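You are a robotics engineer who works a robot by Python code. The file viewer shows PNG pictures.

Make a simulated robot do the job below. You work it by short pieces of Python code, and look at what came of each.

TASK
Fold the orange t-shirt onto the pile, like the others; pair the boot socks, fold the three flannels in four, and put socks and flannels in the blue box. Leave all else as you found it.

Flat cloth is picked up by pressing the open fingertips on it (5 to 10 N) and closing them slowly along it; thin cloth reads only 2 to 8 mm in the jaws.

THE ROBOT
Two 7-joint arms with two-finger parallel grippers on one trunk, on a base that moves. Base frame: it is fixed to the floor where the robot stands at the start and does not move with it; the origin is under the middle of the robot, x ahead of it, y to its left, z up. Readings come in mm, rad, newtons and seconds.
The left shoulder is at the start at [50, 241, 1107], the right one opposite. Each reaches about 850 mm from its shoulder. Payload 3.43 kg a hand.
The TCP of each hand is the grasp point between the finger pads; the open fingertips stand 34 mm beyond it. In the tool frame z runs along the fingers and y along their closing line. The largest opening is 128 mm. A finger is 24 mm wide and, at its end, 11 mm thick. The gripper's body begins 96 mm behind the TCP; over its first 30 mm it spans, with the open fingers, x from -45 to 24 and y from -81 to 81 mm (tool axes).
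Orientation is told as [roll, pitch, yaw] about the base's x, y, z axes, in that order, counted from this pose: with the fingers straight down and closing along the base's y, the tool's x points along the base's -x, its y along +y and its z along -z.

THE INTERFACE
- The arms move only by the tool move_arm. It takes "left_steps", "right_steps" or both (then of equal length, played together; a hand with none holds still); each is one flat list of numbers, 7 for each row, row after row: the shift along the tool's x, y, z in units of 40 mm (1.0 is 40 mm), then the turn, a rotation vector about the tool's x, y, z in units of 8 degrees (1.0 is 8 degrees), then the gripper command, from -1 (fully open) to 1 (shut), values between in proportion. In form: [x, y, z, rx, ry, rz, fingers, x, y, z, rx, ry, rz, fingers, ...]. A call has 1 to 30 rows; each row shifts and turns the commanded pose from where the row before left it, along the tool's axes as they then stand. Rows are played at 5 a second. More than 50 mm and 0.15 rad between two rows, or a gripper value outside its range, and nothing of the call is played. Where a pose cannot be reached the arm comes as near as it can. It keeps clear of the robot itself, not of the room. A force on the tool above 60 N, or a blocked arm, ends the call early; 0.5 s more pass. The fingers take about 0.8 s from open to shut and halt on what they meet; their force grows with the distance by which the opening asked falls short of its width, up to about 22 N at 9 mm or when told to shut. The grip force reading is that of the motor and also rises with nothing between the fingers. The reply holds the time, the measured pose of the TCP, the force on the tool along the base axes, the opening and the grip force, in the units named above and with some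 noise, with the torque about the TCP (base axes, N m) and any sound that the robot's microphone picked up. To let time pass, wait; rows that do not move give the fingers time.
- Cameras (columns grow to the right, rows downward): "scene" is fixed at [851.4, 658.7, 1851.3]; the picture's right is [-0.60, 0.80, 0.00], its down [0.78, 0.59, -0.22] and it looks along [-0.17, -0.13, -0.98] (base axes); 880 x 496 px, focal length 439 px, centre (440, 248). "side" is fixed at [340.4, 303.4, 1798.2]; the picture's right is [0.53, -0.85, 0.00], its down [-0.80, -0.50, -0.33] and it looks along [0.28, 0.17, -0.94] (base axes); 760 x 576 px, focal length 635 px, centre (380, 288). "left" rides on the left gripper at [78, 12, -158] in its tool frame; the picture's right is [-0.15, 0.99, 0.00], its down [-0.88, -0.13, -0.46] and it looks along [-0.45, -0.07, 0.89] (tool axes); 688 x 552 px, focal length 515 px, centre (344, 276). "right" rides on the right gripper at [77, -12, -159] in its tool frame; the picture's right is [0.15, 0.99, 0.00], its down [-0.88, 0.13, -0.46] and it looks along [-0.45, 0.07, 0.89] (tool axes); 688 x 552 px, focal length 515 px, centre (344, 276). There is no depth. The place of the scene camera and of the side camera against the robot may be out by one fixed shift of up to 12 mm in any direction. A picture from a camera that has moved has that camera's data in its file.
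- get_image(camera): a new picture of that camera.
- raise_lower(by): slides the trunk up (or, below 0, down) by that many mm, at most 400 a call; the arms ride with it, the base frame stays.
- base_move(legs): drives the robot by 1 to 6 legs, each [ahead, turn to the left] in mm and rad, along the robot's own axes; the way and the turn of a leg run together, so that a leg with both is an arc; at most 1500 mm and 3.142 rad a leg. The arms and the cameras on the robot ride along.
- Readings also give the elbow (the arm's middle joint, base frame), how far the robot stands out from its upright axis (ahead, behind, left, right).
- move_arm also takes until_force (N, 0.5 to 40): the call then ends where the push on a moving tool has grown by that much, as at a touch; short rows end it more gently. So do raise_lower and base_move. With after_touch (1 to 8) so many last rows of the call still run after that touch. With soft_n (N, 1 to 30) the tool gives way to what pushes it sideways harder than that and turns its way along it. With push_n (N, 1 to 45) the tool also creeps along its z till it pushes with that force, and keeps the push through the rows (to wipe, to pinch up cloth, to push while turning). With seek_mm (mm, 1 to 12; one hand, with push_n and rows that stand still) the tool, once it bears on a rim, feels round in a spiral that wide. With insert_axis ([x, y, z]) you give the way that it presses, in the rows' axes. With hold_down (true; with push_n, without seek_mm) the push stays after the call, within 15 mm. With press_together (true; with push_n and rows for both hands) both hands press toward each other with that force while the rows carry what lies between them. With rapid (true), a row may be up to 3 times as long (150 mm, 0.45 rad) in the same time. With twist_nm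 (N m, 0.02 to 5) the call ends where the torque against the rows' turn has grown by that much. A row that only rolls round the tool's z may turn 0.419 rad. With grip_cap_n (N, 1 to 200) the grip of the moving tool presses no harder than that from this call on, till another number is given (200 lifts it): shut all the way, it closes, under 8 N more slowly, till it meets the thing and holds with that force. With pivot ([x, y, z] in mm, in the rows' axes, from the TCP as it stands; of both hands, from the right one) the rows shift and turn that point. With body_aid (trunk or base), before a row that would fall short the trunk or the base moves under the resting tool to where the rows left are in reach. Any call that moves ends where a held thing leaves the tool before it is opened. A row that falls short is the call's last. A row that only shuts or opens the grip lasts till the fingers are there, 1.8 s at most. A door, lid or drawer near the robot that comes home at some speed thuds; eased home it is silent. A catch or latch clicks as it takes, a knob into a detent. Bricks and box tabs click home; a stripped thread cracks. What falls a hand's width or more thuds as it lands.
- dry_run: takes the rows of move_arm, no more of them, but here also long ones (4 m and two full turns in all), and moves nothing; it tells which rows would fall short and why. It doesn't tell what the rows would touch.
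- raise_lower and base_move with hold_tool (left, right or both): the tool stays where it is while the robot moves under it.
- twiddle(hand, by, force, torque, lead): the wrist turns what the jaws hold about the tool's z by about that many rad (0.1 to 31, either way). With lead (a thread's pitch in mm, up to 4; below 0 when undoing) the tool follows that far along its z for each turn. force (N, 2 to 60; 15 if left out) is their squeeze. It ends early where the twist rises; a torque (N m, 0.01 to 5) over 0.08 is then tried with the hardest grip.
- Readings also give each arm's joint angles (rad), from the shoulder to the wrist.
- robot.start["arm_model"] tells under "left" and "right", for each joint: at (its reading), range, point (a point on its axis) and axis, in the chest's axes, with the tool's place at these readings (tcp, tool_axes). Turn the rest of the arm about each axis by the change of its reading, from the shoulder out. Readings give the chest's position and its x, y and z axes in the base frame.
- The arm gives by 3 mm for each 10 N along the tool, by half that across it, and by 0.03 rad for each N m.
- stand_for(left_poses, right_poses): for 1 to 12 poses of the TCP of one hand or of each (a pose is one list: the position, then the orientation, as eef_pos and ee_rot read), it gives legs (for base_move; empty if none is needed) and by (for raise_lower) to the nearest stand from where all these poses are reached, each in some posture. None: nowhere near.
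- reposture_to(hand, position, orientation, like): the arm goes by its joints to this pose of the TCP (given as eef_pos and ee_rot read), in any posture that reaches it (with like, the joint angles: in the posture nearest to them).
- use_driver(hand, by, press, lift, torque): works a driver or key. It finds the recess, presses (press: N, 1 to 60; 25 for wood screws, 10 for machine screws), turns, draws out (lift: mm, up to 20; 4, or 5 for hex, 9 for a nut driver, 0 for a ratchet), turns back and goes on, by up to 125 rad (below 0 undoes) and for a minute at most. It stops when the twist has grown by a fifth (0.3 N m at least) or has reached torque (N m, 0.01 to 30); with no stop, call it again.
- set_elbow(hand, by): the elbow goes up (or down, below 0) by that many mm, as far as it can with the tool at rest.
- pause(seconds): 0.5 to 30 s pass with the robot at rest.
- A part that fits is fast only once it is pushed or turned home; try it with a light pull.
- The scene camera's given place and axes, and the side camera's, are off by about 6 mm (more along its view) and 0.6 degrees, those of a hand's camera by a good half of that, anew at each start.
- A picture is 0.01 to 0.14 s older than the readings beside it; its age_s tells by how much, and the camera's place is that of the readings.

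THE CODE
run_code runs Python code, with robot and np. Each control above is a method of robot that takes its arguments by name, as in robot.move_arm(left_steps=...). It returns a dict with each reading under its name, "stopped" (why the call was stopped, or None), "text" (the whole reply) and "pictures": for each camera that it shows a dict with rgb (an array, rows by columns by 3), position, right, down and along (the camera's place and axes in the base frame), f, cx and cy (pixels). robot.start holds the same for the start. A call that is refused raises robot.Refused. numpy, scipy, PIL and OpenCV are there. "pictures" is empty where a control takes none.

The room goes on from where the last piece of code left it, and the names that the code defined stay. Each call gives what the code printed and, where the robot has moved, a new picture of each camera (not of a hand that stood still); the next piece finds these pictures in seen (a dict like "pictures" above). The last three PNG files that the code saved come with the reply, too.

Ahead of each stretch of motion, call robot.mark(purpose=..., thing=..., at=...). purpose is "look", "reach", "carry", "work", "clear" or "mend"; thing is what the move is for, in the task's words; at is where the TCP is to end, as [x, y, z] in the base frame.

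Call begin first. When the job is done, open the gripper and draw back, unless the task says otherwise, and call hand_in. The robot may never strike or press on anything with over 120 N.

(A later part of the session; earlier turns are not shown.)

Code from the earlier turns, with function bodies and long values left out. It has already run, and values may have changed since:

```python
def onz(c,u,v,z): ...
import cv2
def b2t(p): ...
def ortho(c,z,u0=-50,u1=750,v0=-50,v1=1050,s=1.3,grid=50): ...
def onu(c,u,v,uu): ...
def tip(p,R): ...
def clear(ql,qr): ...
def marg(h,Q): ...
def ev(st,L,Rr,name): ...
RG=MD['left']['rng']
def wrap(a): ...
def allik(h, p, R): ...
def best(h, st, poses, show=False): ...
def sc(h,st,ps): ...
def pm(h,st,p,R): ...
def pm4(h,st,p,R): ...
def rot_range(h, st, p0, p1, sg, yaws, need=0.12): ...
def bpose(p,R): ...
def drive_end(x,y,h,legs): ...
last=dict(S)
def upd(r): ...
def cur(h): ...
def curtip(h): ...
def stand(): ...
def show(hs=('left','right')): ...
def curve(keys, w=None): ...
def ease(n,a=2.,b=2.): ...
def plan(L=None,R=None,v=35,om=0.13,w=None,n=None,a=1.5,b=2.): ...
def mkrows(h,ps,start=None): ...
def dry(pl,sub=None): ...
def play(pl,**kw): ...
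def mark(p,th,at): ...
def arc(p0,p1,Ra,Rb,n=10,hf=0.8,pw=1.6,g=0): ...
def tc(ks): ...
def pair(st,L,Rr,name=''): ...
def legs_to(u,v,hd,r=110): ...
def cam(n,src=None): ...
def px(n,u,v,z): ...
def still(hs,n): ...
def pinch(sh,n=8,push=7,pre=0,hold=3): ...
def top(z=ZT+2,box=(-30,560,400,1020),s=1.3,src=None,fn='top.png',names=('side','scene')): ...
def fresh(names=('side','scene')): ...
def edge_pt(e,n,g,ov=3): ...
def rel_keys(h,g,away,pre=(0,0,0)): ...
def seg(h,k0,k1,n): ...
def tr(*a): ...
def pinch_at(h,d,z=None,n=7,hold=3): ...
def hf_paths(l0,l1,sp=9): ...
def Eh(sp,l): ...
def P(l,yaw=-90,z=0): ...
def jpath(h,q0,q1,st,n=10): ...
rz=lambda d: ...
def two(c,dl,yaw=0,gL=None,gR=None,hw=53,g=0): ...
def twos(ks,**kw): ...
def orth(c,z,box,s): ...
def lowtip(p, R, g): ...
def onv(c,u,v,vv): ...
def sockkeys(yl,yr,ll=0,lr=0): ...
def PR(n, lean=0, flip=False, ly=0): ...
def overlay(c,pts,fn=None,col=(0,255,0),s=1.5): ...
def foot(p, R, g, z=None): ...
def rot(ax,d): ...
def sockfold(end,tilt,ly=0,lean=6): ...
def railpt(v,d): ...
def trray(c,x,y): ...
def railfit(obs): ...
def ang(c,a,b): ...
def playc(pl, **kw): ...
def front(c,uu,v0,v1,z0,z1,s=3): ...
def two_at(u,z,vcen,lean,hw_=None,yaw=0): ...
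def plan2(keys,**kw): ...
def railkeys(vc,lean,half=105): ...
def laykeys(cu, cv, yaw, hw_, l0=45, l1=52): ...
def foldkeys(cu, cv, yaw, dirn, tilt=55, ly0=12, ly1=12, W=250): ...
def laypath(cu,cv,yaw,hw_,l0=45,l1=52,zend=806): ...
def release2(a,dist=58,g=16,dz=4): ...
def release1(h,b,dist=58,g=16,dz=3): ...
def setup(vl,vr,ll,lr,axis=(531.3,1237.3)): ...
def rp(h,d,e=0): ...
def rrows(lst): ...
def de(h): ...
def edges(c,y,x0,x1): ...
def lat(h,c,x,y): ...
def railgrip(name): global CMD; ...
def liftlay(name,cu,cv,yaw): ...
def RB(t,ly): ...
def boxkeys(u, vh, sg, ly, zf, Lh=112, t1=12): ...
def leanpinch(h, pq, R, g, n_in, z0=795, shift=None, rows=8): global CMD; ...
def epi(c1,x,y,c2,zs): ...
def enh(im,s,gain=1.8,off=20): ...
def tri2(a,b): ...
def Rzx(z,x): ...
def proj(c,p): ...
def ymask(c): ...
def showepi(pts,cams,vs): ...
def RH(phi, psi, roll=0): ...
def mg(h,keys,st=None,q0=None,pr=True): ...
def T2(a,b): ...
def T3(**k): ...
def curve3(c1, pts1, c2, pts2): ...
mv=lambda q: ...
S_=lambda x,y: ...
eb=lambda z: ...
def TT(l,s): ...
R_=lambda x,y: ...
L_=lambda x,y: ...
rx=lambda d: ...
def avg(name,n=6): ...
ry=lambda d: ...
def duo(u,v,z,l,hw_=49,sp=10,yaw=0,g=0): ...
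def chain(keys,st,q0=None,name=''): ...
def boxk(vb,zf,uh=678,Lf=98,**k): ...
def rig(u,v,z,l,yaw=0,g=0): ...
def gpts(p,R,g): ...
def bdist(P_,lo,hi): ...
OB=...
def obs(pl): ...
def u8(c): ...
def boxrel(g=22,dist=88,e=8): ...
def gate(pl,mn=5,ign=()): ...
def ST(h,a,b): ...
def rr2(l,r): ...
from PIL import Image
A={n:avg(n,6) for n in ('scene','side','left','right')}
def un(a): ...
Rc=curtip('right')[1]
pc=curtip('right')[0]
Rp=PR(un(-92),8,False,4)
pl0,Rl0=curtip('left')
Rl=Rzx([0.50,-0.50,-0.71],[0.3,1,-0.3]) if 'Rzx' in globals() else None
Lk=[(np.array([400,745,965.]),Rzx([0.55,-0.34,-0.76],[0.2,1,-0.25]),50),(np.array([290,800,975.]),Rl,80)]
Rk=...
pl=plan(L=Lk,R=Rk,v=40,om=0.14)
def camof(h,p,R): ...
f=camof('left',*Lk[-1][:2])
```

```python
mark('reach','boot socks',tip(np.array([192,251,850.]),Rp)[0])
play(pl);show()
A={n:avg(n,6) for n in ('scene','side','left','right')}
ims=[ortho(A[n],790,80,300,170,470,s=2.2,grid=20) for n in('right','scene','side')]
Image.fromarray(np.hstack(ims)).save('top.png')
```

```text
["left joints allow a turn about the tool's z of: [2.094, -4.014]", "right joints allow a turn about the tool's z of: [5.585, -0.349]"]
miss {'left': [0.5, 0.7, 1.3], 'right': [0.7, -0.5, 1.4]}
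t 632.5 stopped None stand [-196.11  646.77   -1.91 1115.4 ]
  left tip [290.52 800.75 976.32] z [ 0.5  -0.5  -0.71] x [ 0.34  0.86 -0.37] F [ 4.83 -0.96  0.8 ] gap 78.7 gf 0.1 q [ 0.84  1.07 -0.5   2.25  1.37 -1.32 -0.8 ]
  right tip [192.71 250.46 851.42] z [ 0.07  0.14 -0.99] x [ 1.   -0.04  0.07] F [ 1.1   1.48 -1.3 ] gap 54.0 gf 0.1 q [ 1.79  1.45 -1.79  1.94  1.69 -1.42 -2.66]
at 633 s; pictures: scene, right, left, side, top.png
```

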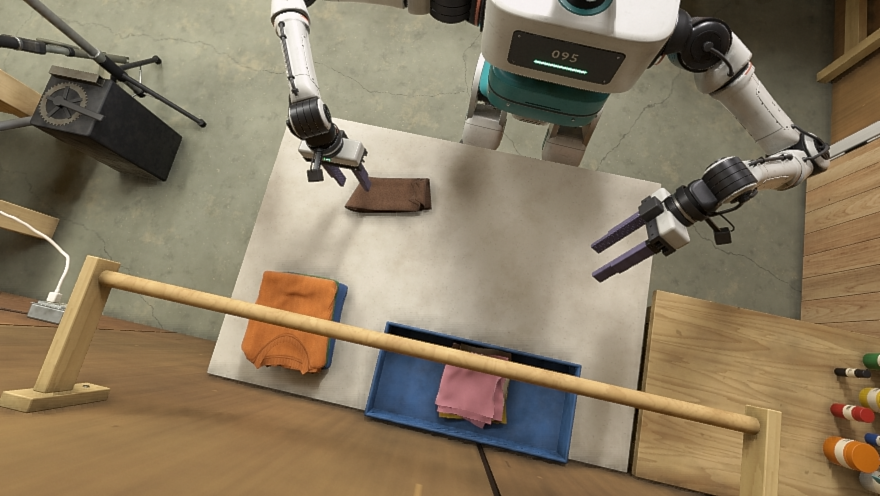

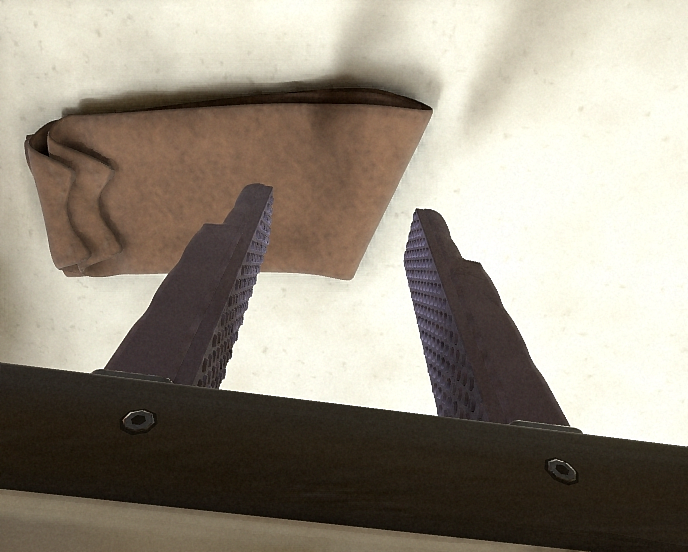

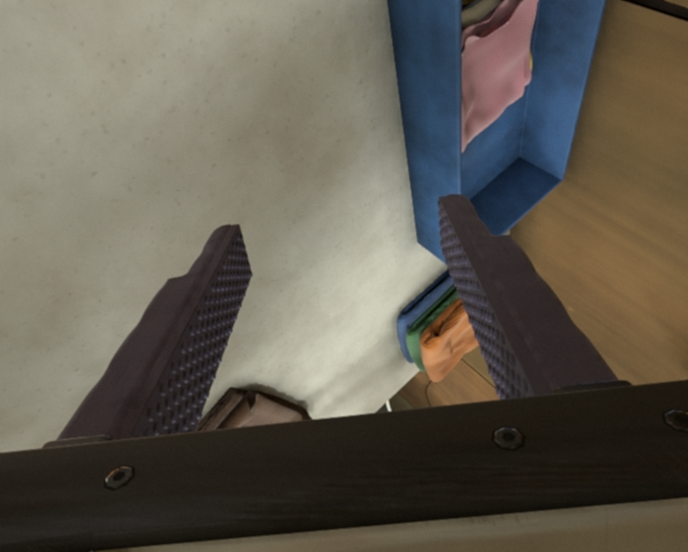

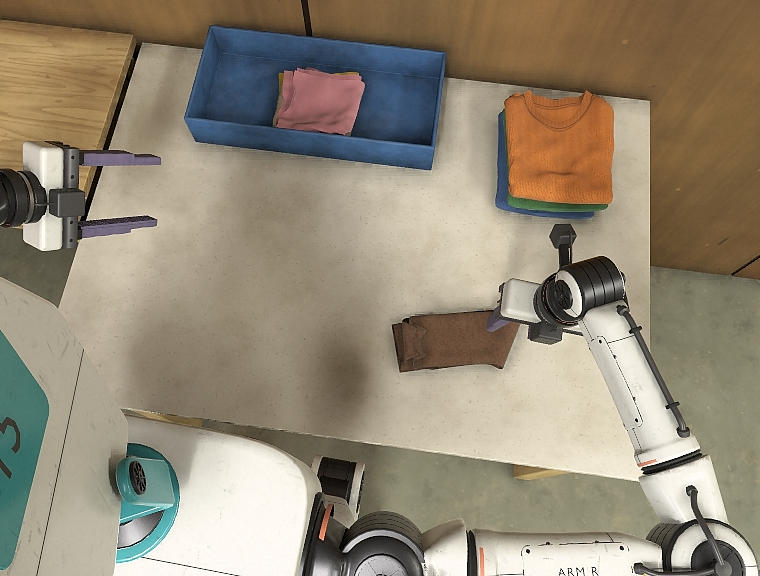

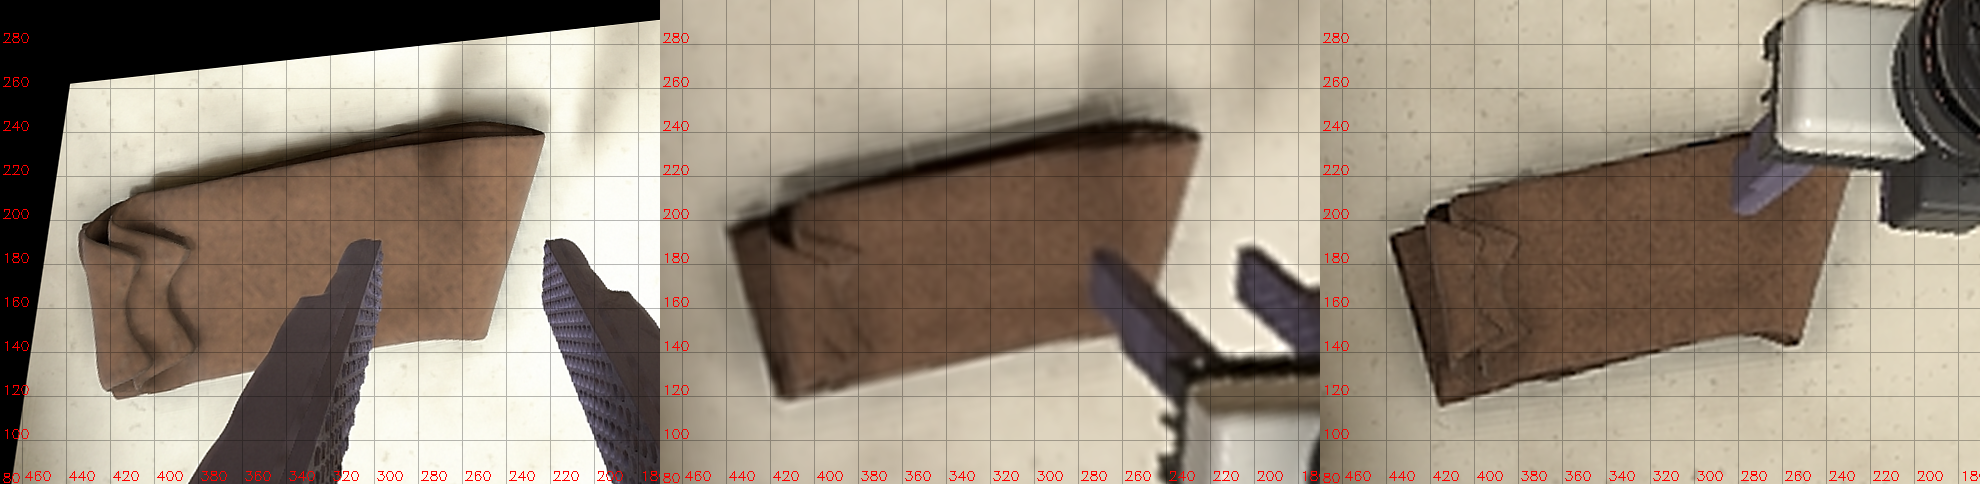

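```python
def crop(n,x0,y0,x1,y1,k,gain=1.):
    im=A[n]['rgb'][y0:y1,x0:x1].astype(float)*gain
    im=cv2.resize(np.clip(im,0,255).astype(np.uint8),None,fx=k,fy=k,interpolation=cv2.INTER_CUBIC)
    for x in range((x0//10+1)*10,x1,10 if k>=6 else 50): cv2.line(im,((x-x0)*k,0),((x-x0)*k,8),(255,0,0),1);cv2.putText(im,str(x),((x-x0)*k-10,20),0,0.4,(255,0,0),1)
    for y in range((y0//10+1)*10,y1,10 if k>=6 else 50): cv2.line(im,(0,(y-y0)*k),(8,(y-y0)*k),(255,0,0),1);cv2.putText(im,str(y),(10,(y-y0)*k+4),0,0.4,(255,0,0),1)
    return im
Image.fromarray(crop('right',10,60,470,300,3,1.15)).save('a.png')
Image.fromarray(crop('side',380,295,530,385,8,1.3)).save('b.png')
Image.fromarray(crop('scene',335,165,445,225,10,1.3)).save('c.png')
print(last.keys())
```

```text
dict_keys(['stopped', 'text', 'time_s', 'left_eef_pos', 'left_ee_rot', 'left_force', 'left_moment', 'left_finger_gap', 'left_gripper_force', 'left_joint angles', 'left_elbow', 'right_eef_pos', 'right_ee_rot', 'right_force', 'right_moment', 'right_finger_gap', 'right_gripper_force', 'right_joint angles', 'right_elbow', 'trunk travel left (down, up)', 'robot x, y, heading', 'stands out', 'chest position', 'chest axes', 'pictures', 'arm_model', "left joints allow a turn about the tool's z of", "right joints allow a turn about the tool's z of", 'left_mean force', 'right_mean force', 'stopped in row 9 (left hand)', 'stopped in row 6 (left hand)'])
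at 633 s; pictures: a.png, b.png, c.png
```

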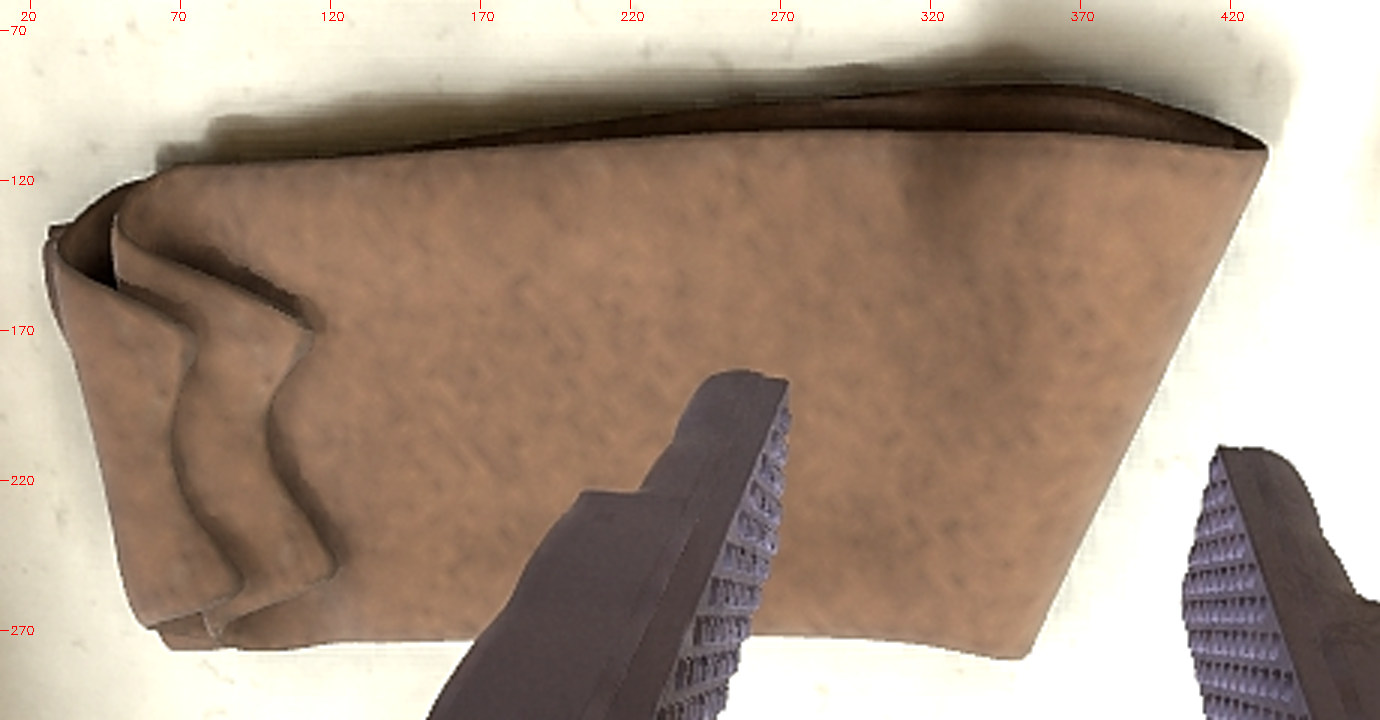

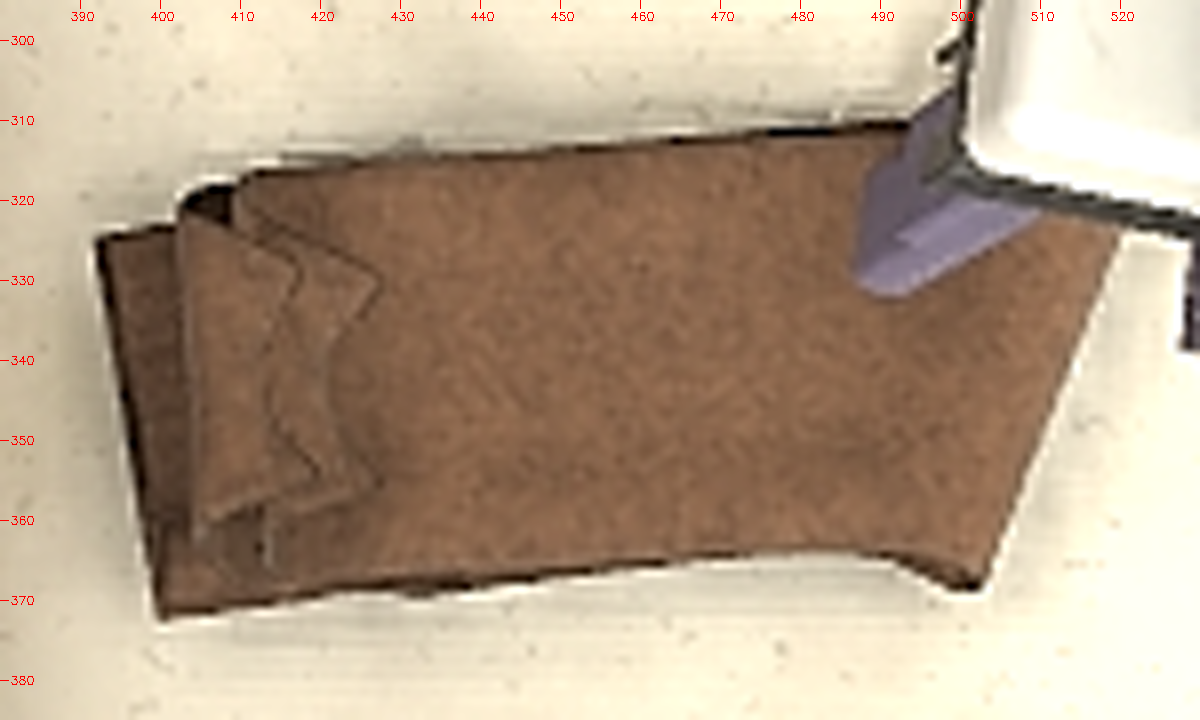

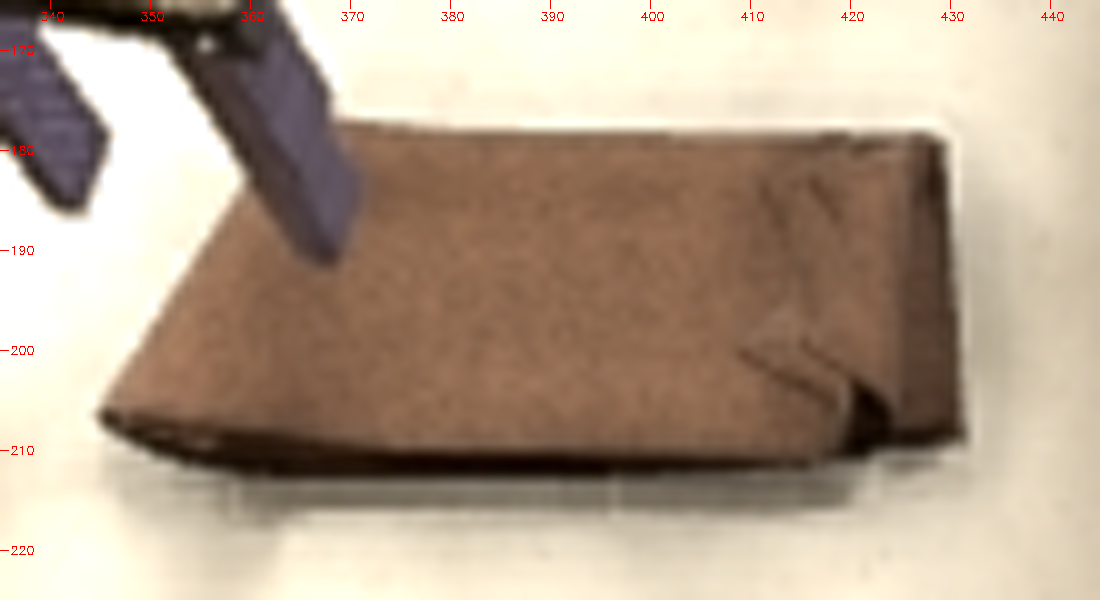

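```python
print('heel far');T3(right=(432.3,110),scene=(344.8,206.7))
print('heel near');T3(right=(351.5,279),side=(502.5,368.5))
print('toe A far');T3(right=(115.5,170),side=(427.8,329.8),scene=(409,200))
print('toe A near');T3(right=(121.5,251),side=(427.6,356))
print('toe B far');T3(right=(75,172),side=(417.6,328.8),scene=(415.3,199.3))
print('cuff near');T3(right=(67,276.5),side=(399.8,372.3),scene=(429.5,179))
print('cuff far');T3(right=(26.5,135.5),side=(391.8,325),scene=(431.3,208.8))
for z in(783,790,797): print(z,[b2t(onz(A['right'],*q,z)).round(1) for q in[(432.3,110),(392,195),(351.5,279)]])
```

```text
heel far
[242.6 221.9 813.1] [2.8, 2.8]
heel near
[145.5 245.6 790.9] [4.2, 4.2]
toe A far
[190.3 371.2 806.1] [2.4, 2.7, 1.2]
toe A near
[146.6 368.  808.7] [3.8, 3.8]
toe B far
[187.9 387.6 814. ] [2.6, 2.8, 1.3]
cuff near
[119.2 408.6 794.3] [4.9, 5.3, 2.6]
cuff far
[196.  430.1 789.4] [3.1, 3.3, 1.5]
783 [array([238.5, 222.4, 783. ]), array([194.2, 235.1, 783. ]), array([143.6, 250. , 783. ])]
790 [array([238.9, 222.7, 790. ]), array([195.8, 235.1, 790. ]), array([146.6, 249.6, 790. ])]
797 [array([239.4, 223. , 797. ]), array([197.5, 235. , 797. ]), array([149.6, 249.1, 797. ])]
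at 633 s; pictures: none, as the robot has not moved
```

```python
pg=np.array([193.5,253.5,790.])
mark('reach','boot socks',tip(pg,Rp)[0])
pl=plan(R=[(pg,Rp,56)],v=18)
play(pl);show(['right'])
c=avg('right',3);Image.fromarray(c['rgb']).save('a.png')
```

```text
["right joints allow a turn about the tool's z of: [5.585, -0.349]"]
miss {'right': [0.0, 0.6, 0.1]}
t 634.2 stopped None stand [-196.11  646.77   -1.91 1115.4 ]
  right tip [193.55 254.1  790.13] z [ 0.07  0.14 -0.99] x [ 1.   -0.04  0.07] F [0.82 1.83 1.1 ] gap 54.0 gf 0.1 q [ 1.65  1.43 -1.85  1.93  1.61 -1.25 -2.66]
at 634 s; pictures: scene, right, side, a.png
```

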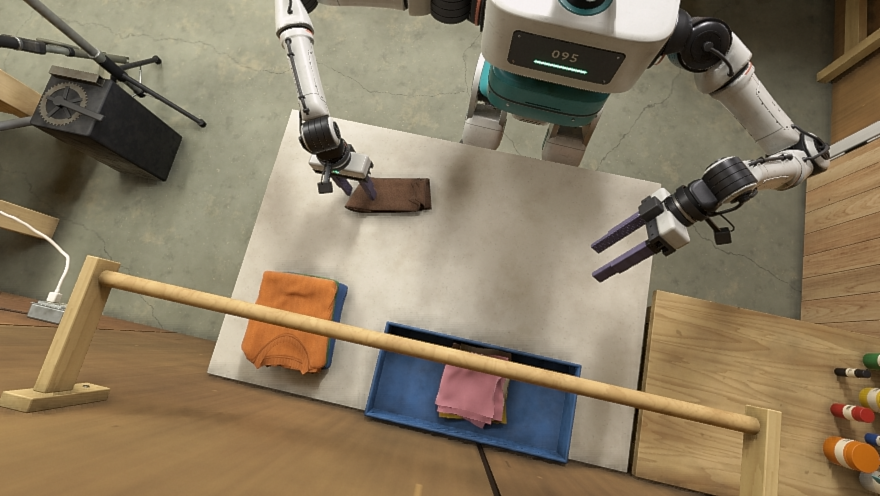

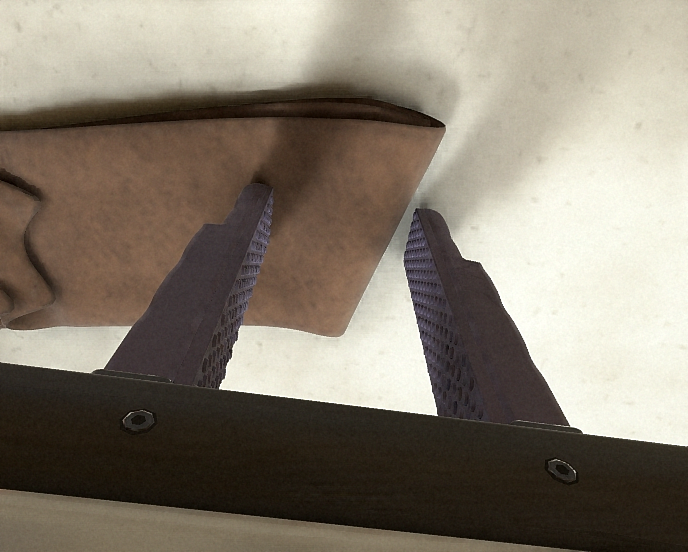

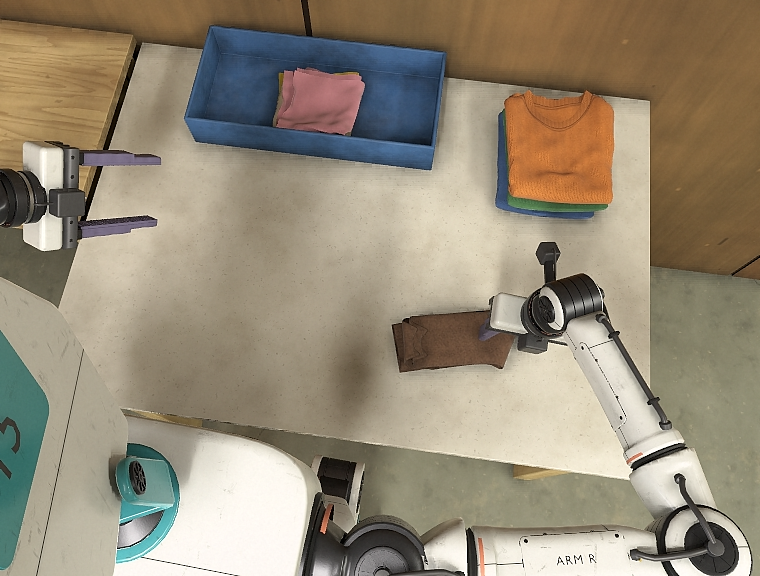

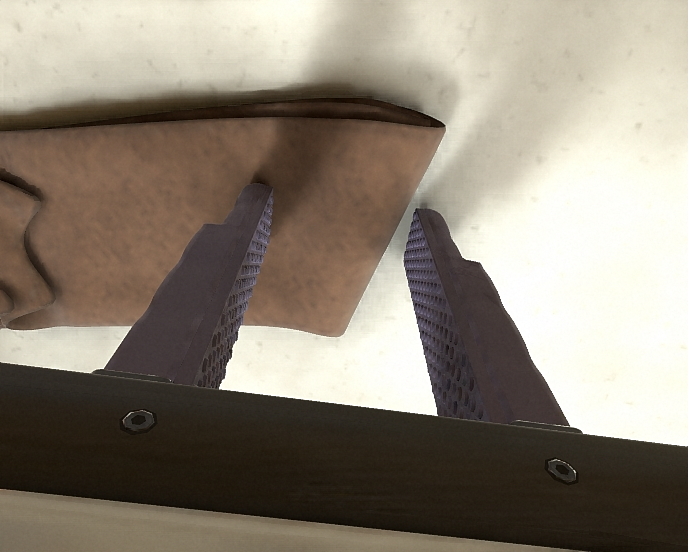

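```python
mark('reach','boot socks',tip(pg+np.array([0.8,22,-6]),Rp)[0])
r=pinch({'right':(0.8,22,0)},n=9,push=7.5,pre=2,hold=5)
```

```text
["right joints allow a turn about the tool's z of: [5.585, -0.349]"]
miss {'right': [1.4, 0.5, -3.8]}
t 637.5 stopped None stand [-196.11  646.77   -1.91 1115.4 ]
  right tip [195.74 276.62 786.35] z [ 0.08  0.14 -0.99] x [ 1.   -0.03  0.08] F [ 1.21 -1.2   7.9 ] gap 9.8 gf 22.5 q [ 1.63  1.39 -1.85  1.97  1.58 -1.23 -2.58]
at 638 s; pictures: scene, right, side
```

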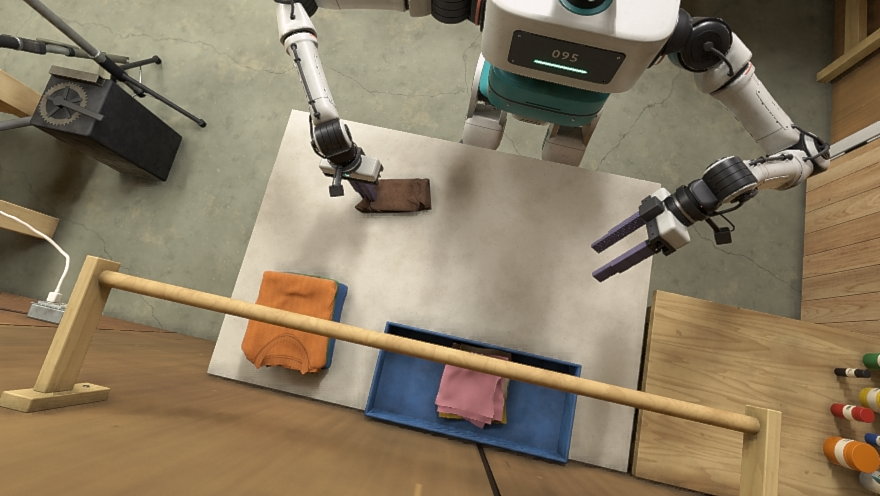

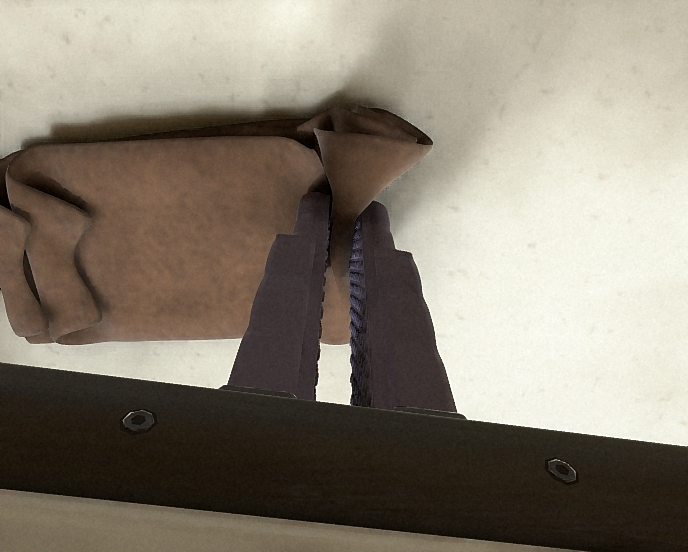

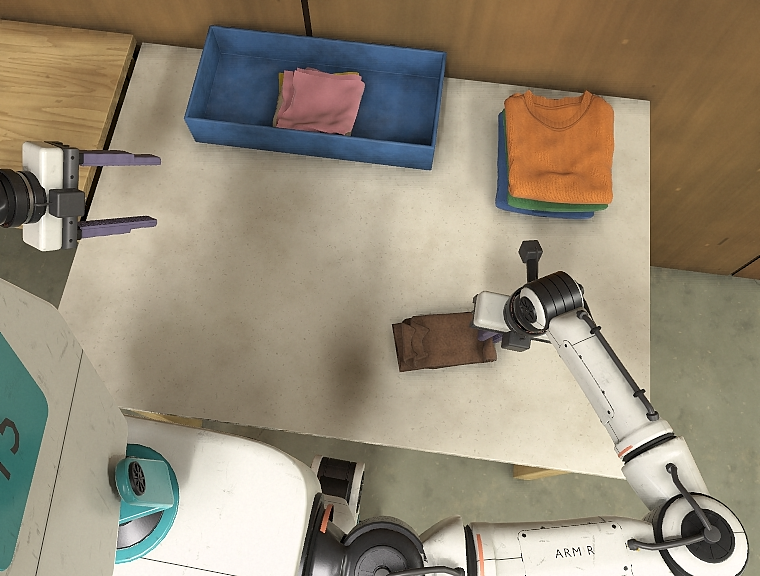

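```python
R1=PR(un(-96),14,False,4);p1=np.array([192,318,888.])
mark('carry','boot socks',tip(p1,R1)[0])
pl=plan(R=[(np.array([195,287,835.]),PR(un(-93),10,False,4),0),(p1,R1,0)],v=20)
play(pl);show(['right'])
A={n:avg(n,4) for n in ('scene','side','left','right')}
Image.fromarray(crop('right',100,60,560,400,3,1.3)).save('a.png')
Image.fromarray(crop('scene',335,145,445,235,9,1.4)).save('c.png')
Image.fromarray(crop('left',170,330,400,460,5,1.5)).save('b.png')
```

```text
["right joints allow a turn about the tool's z of: [5.411, -0.524]"]
miss {'right': [-0.5, 0.7, -3.5]}
t 640.0 stopped None stand [-196.11  646.77   -1.91 1115.4 ]
  right tip [191.5  318.75 884.45] z [ 0.08  0.23 -0.97] x [ 0.99 -0.1   0.06] F [ 1.58  0.83 -2.3 ] gap 9.7 gf 22.1 q [ 1.76  1.4  -1.67  2.04  1.78 -1.43 -2.44]
at 640 s; pictures: scene, right, side, a.png, c.png, b.png
```

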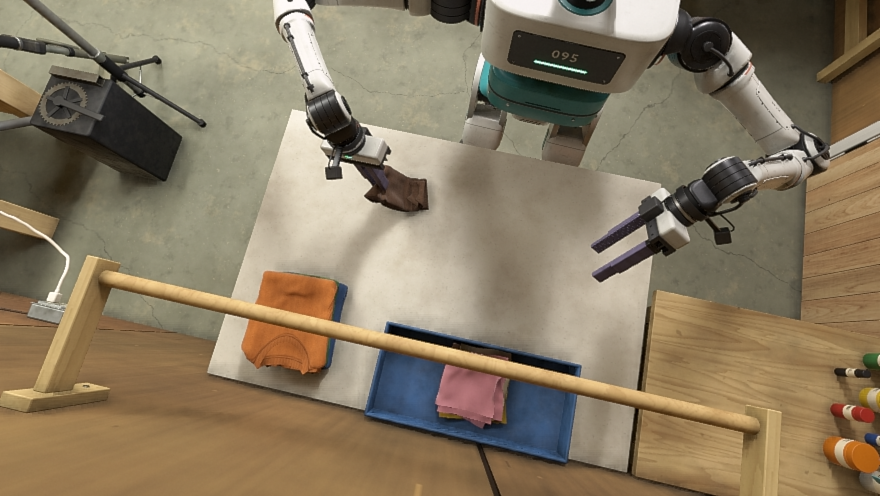

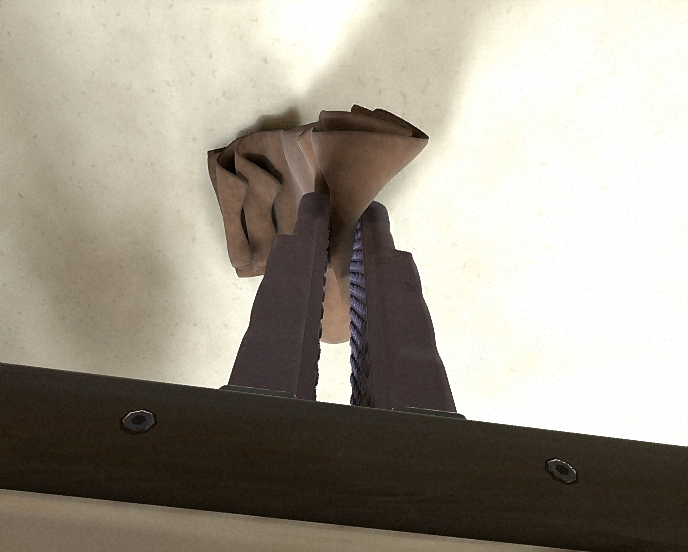

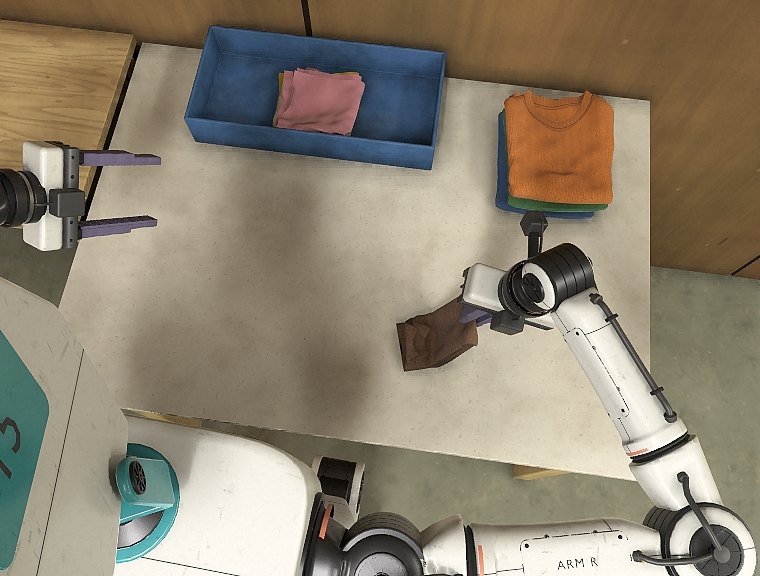

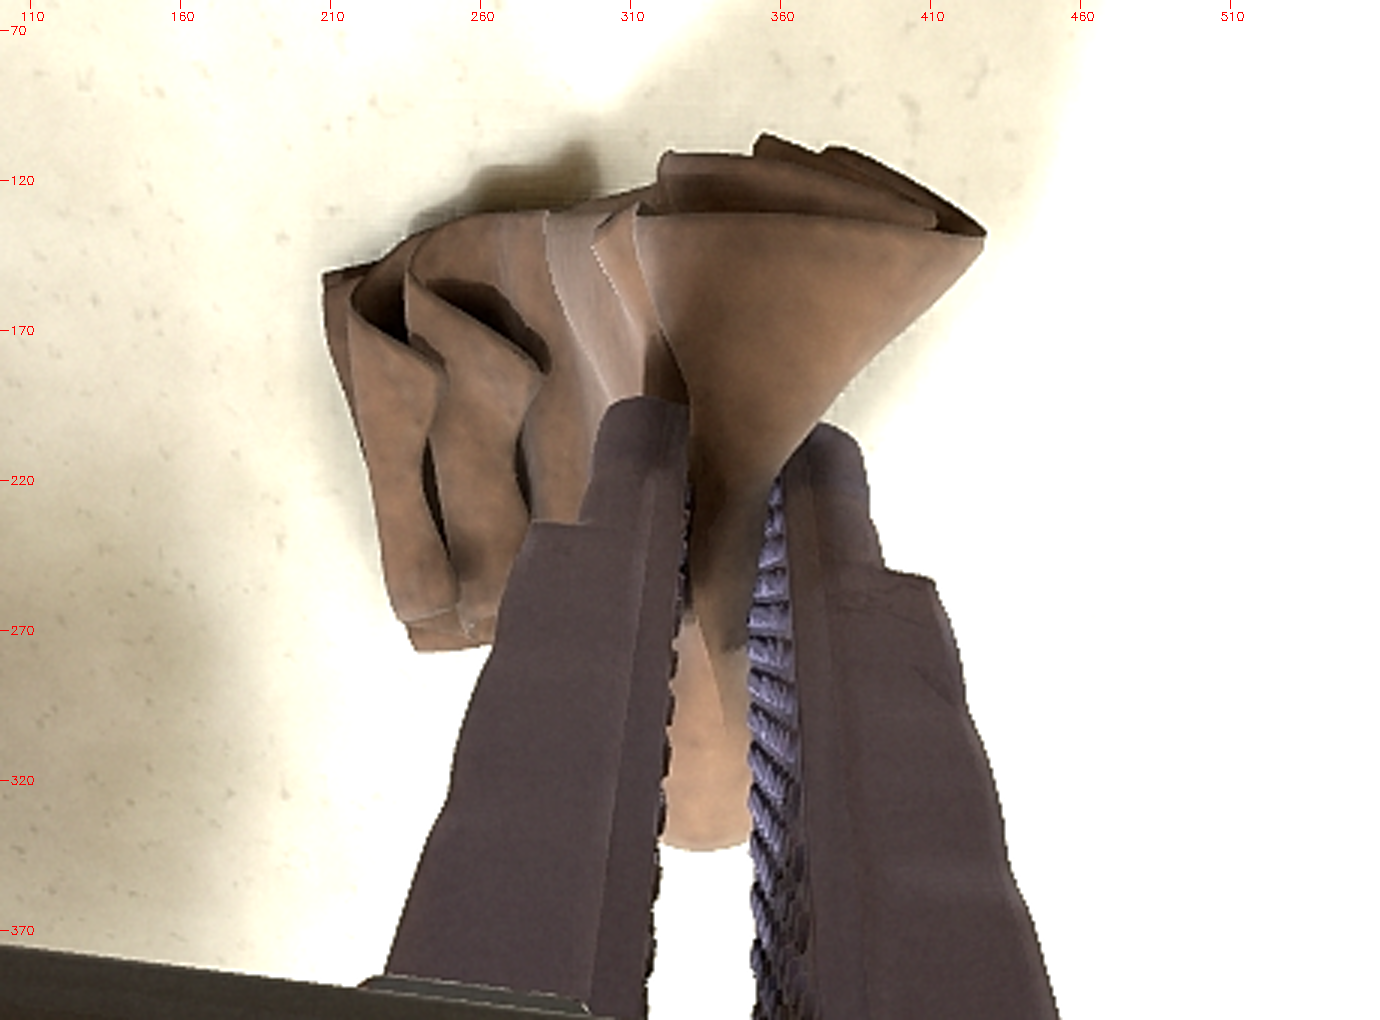

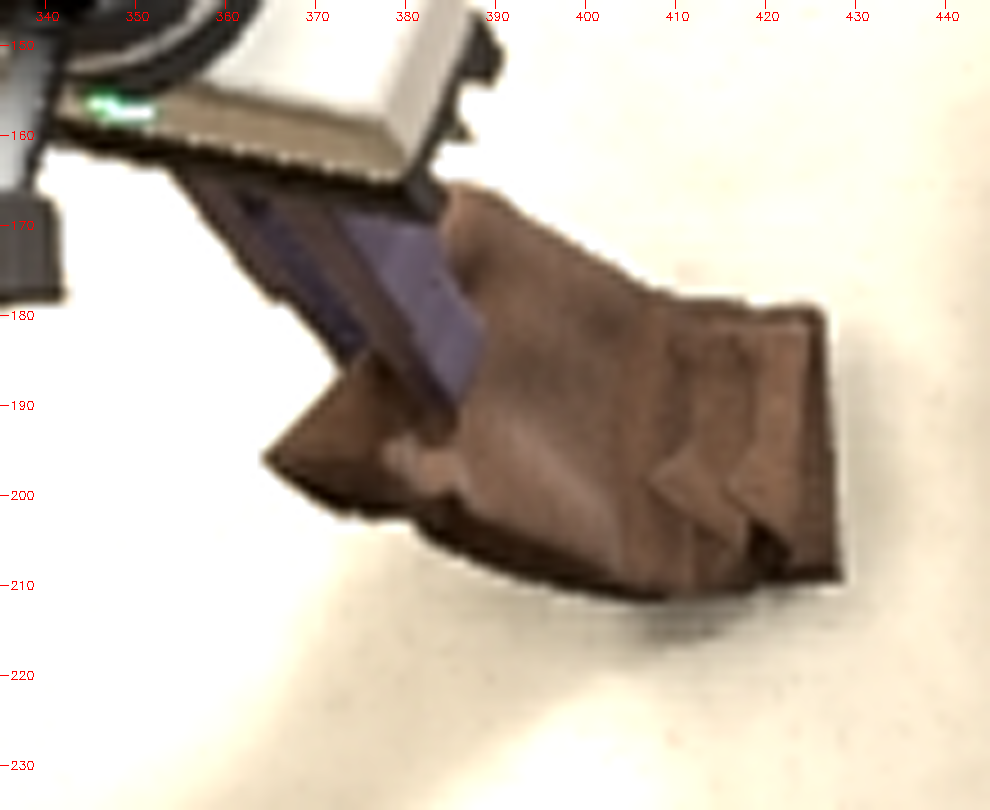

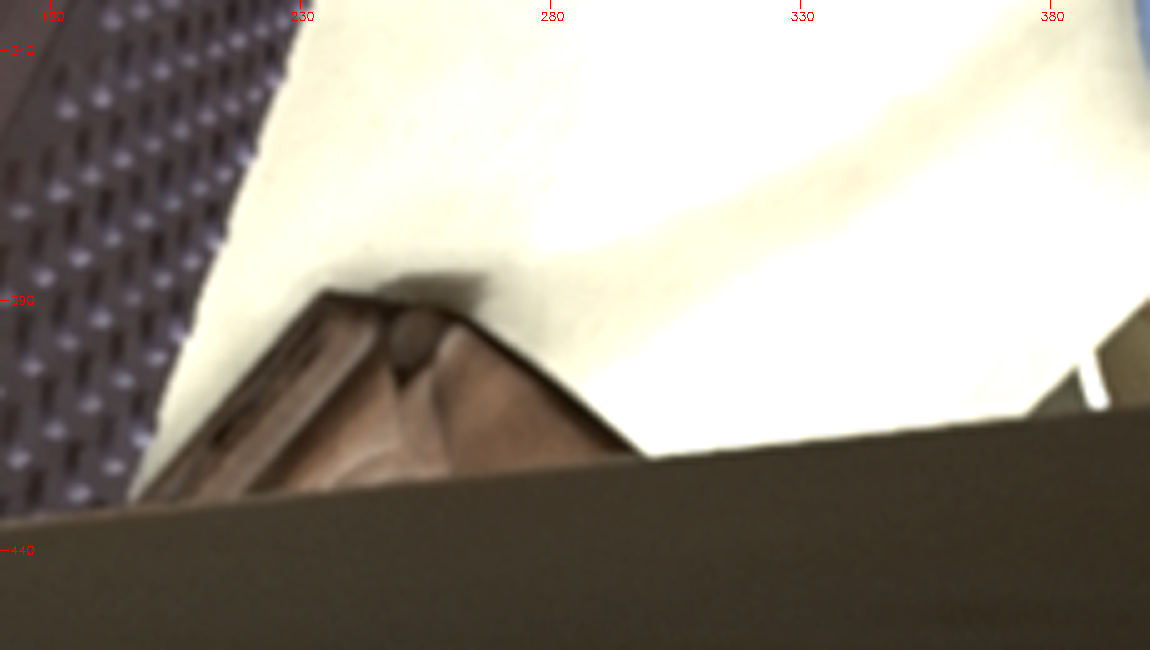

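```python
R2=PR(un(-174),40,False,0);p2=np.array([440,468,1066.])
Rk=[(np.array([190,365,955.]),PR(un(-102),17,False,3),0),(np.array([215,405,1015.]),PR(un(-115),21,False,2),0),(np.array([310,450,1055.]),PR(un(-148),30,False,0),0),(p2,R2,0)]
pl=plan(R=Rk,v=24,om=0.10,a=1.5,b=3)
ok=gate(pl);mg('right',[curtip('right')]+[k[:2] for k in Rk])
if ok:
    mark('carry','boot socks',tip(p2,R2)[0])
    play(pl);show(['right'])
    A={n:avg(n,4) for n in ('scene','side','left','right')}
    Image.fromarray(A['left']['rgb']).save('b.png')
```

```text
nearest right rail 98 arms 314
dry 23 rows: every row is in reach
right margin 0.45 joint (np.int64(3), np.int64(3)) of 15 err [0.04 0.  ] qend [ 1.91  0.65 -1.54  1.61  1.33 -1.32 -0.71]
["right joints allow a turn about the tool's z of: [3.665, -2.269]"]
miss {'right': [-0.7, -1.7, 0.6]}
t 645.1 stopped None stand [-196.11  646.77   -1.91 1116.4 ]
  right tip [ 439.33  466.34 1066.56] z [ 0.64  0.07 -0.76] x [ 0.11 -0.99 -0.  ] F [-0.84  1.8  -1.  ] gap 9.2 gf 20.6 q [ 2.02  0.67 -1.69  1.63  1.4  -1.24 -0.69]
at 648 s; pictures: scene, right, side, b.png
```

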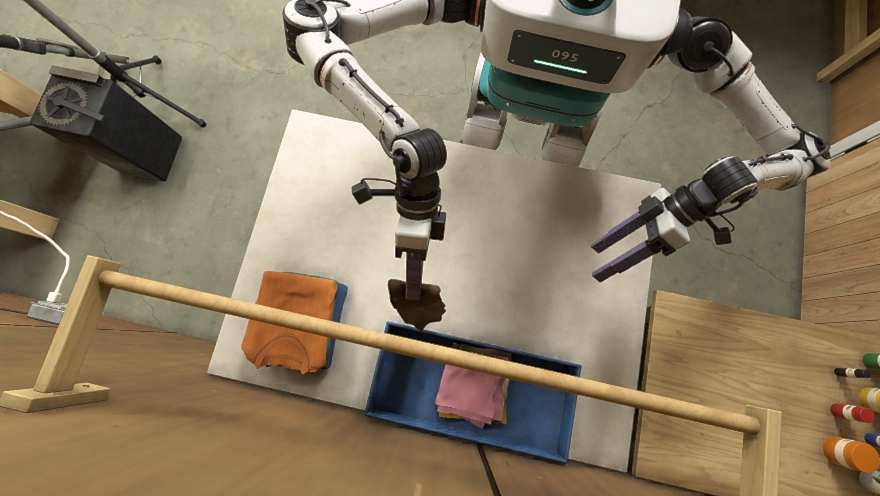

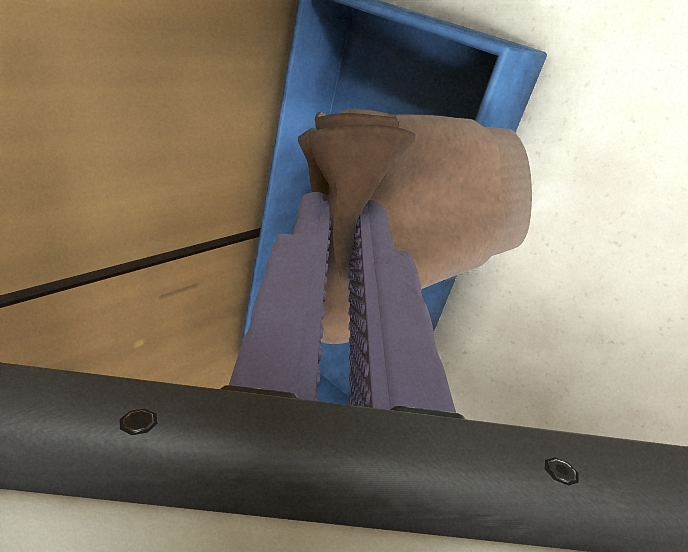

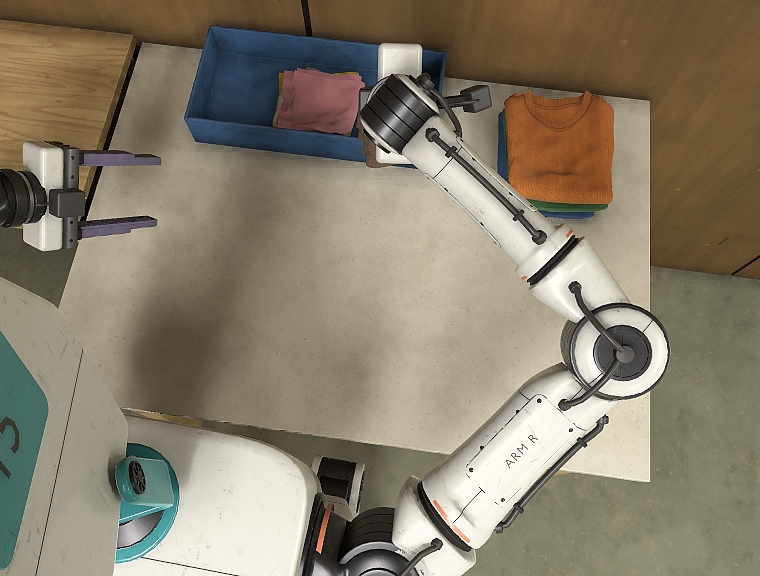

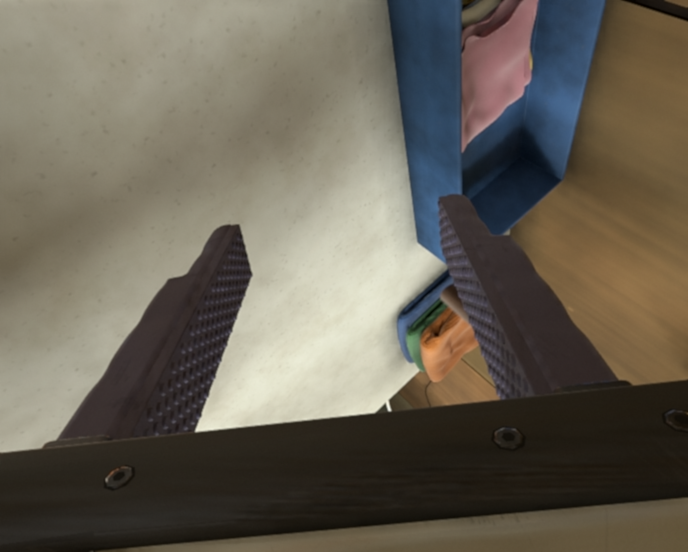

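```python
Image.fromarray(crop('right',270,80,560,360,4,1.2)).save('a.png')
Image.fromarray(np.hstack([crop('scene',375,260,455,340,9,2.2),crop('side',340,100,420,180,9,1.5)])).save('c.png')
Image.fromarray(crop('left',410,250,560,400,6,1.6)).save('b.png')
for q in[(514,131),(531,190),(520,245),(476,120),(481,265)]:
    print(q,[ (onu(A['right'],*q,u)).round(0) for u in(435,445,455)])
print('left',[ (onv(A['left'],442,293,v)).round(0) for v in(430,470,510)])
```

```text
(514, 131) [array([435., 432., 938.]), array([445., 438., 911.]), array([455., 443., 884.])]
(531, 190) [array([435., 479., 863.]), array([445., 489., 828.]), array([455., 499., 794.])]
(520, 245) [array([435., 532., 829.]), array([445., 547., 791.]), array([455., 563., 753.])]
(476, 120) [array([435., 424., 991.]), array([445., 428., 968.]), array([455., 433., 946.])]
(481, 265) [array([435., 530., 900.]), array([445., 545., 869.]), array([455., 560., 838.])]
left [array([445., 430., 871.]), array([429., 470., 887.]), array([413., 510., 904.])]
at 648 s; pictures: a.png, c.png, b.png
```

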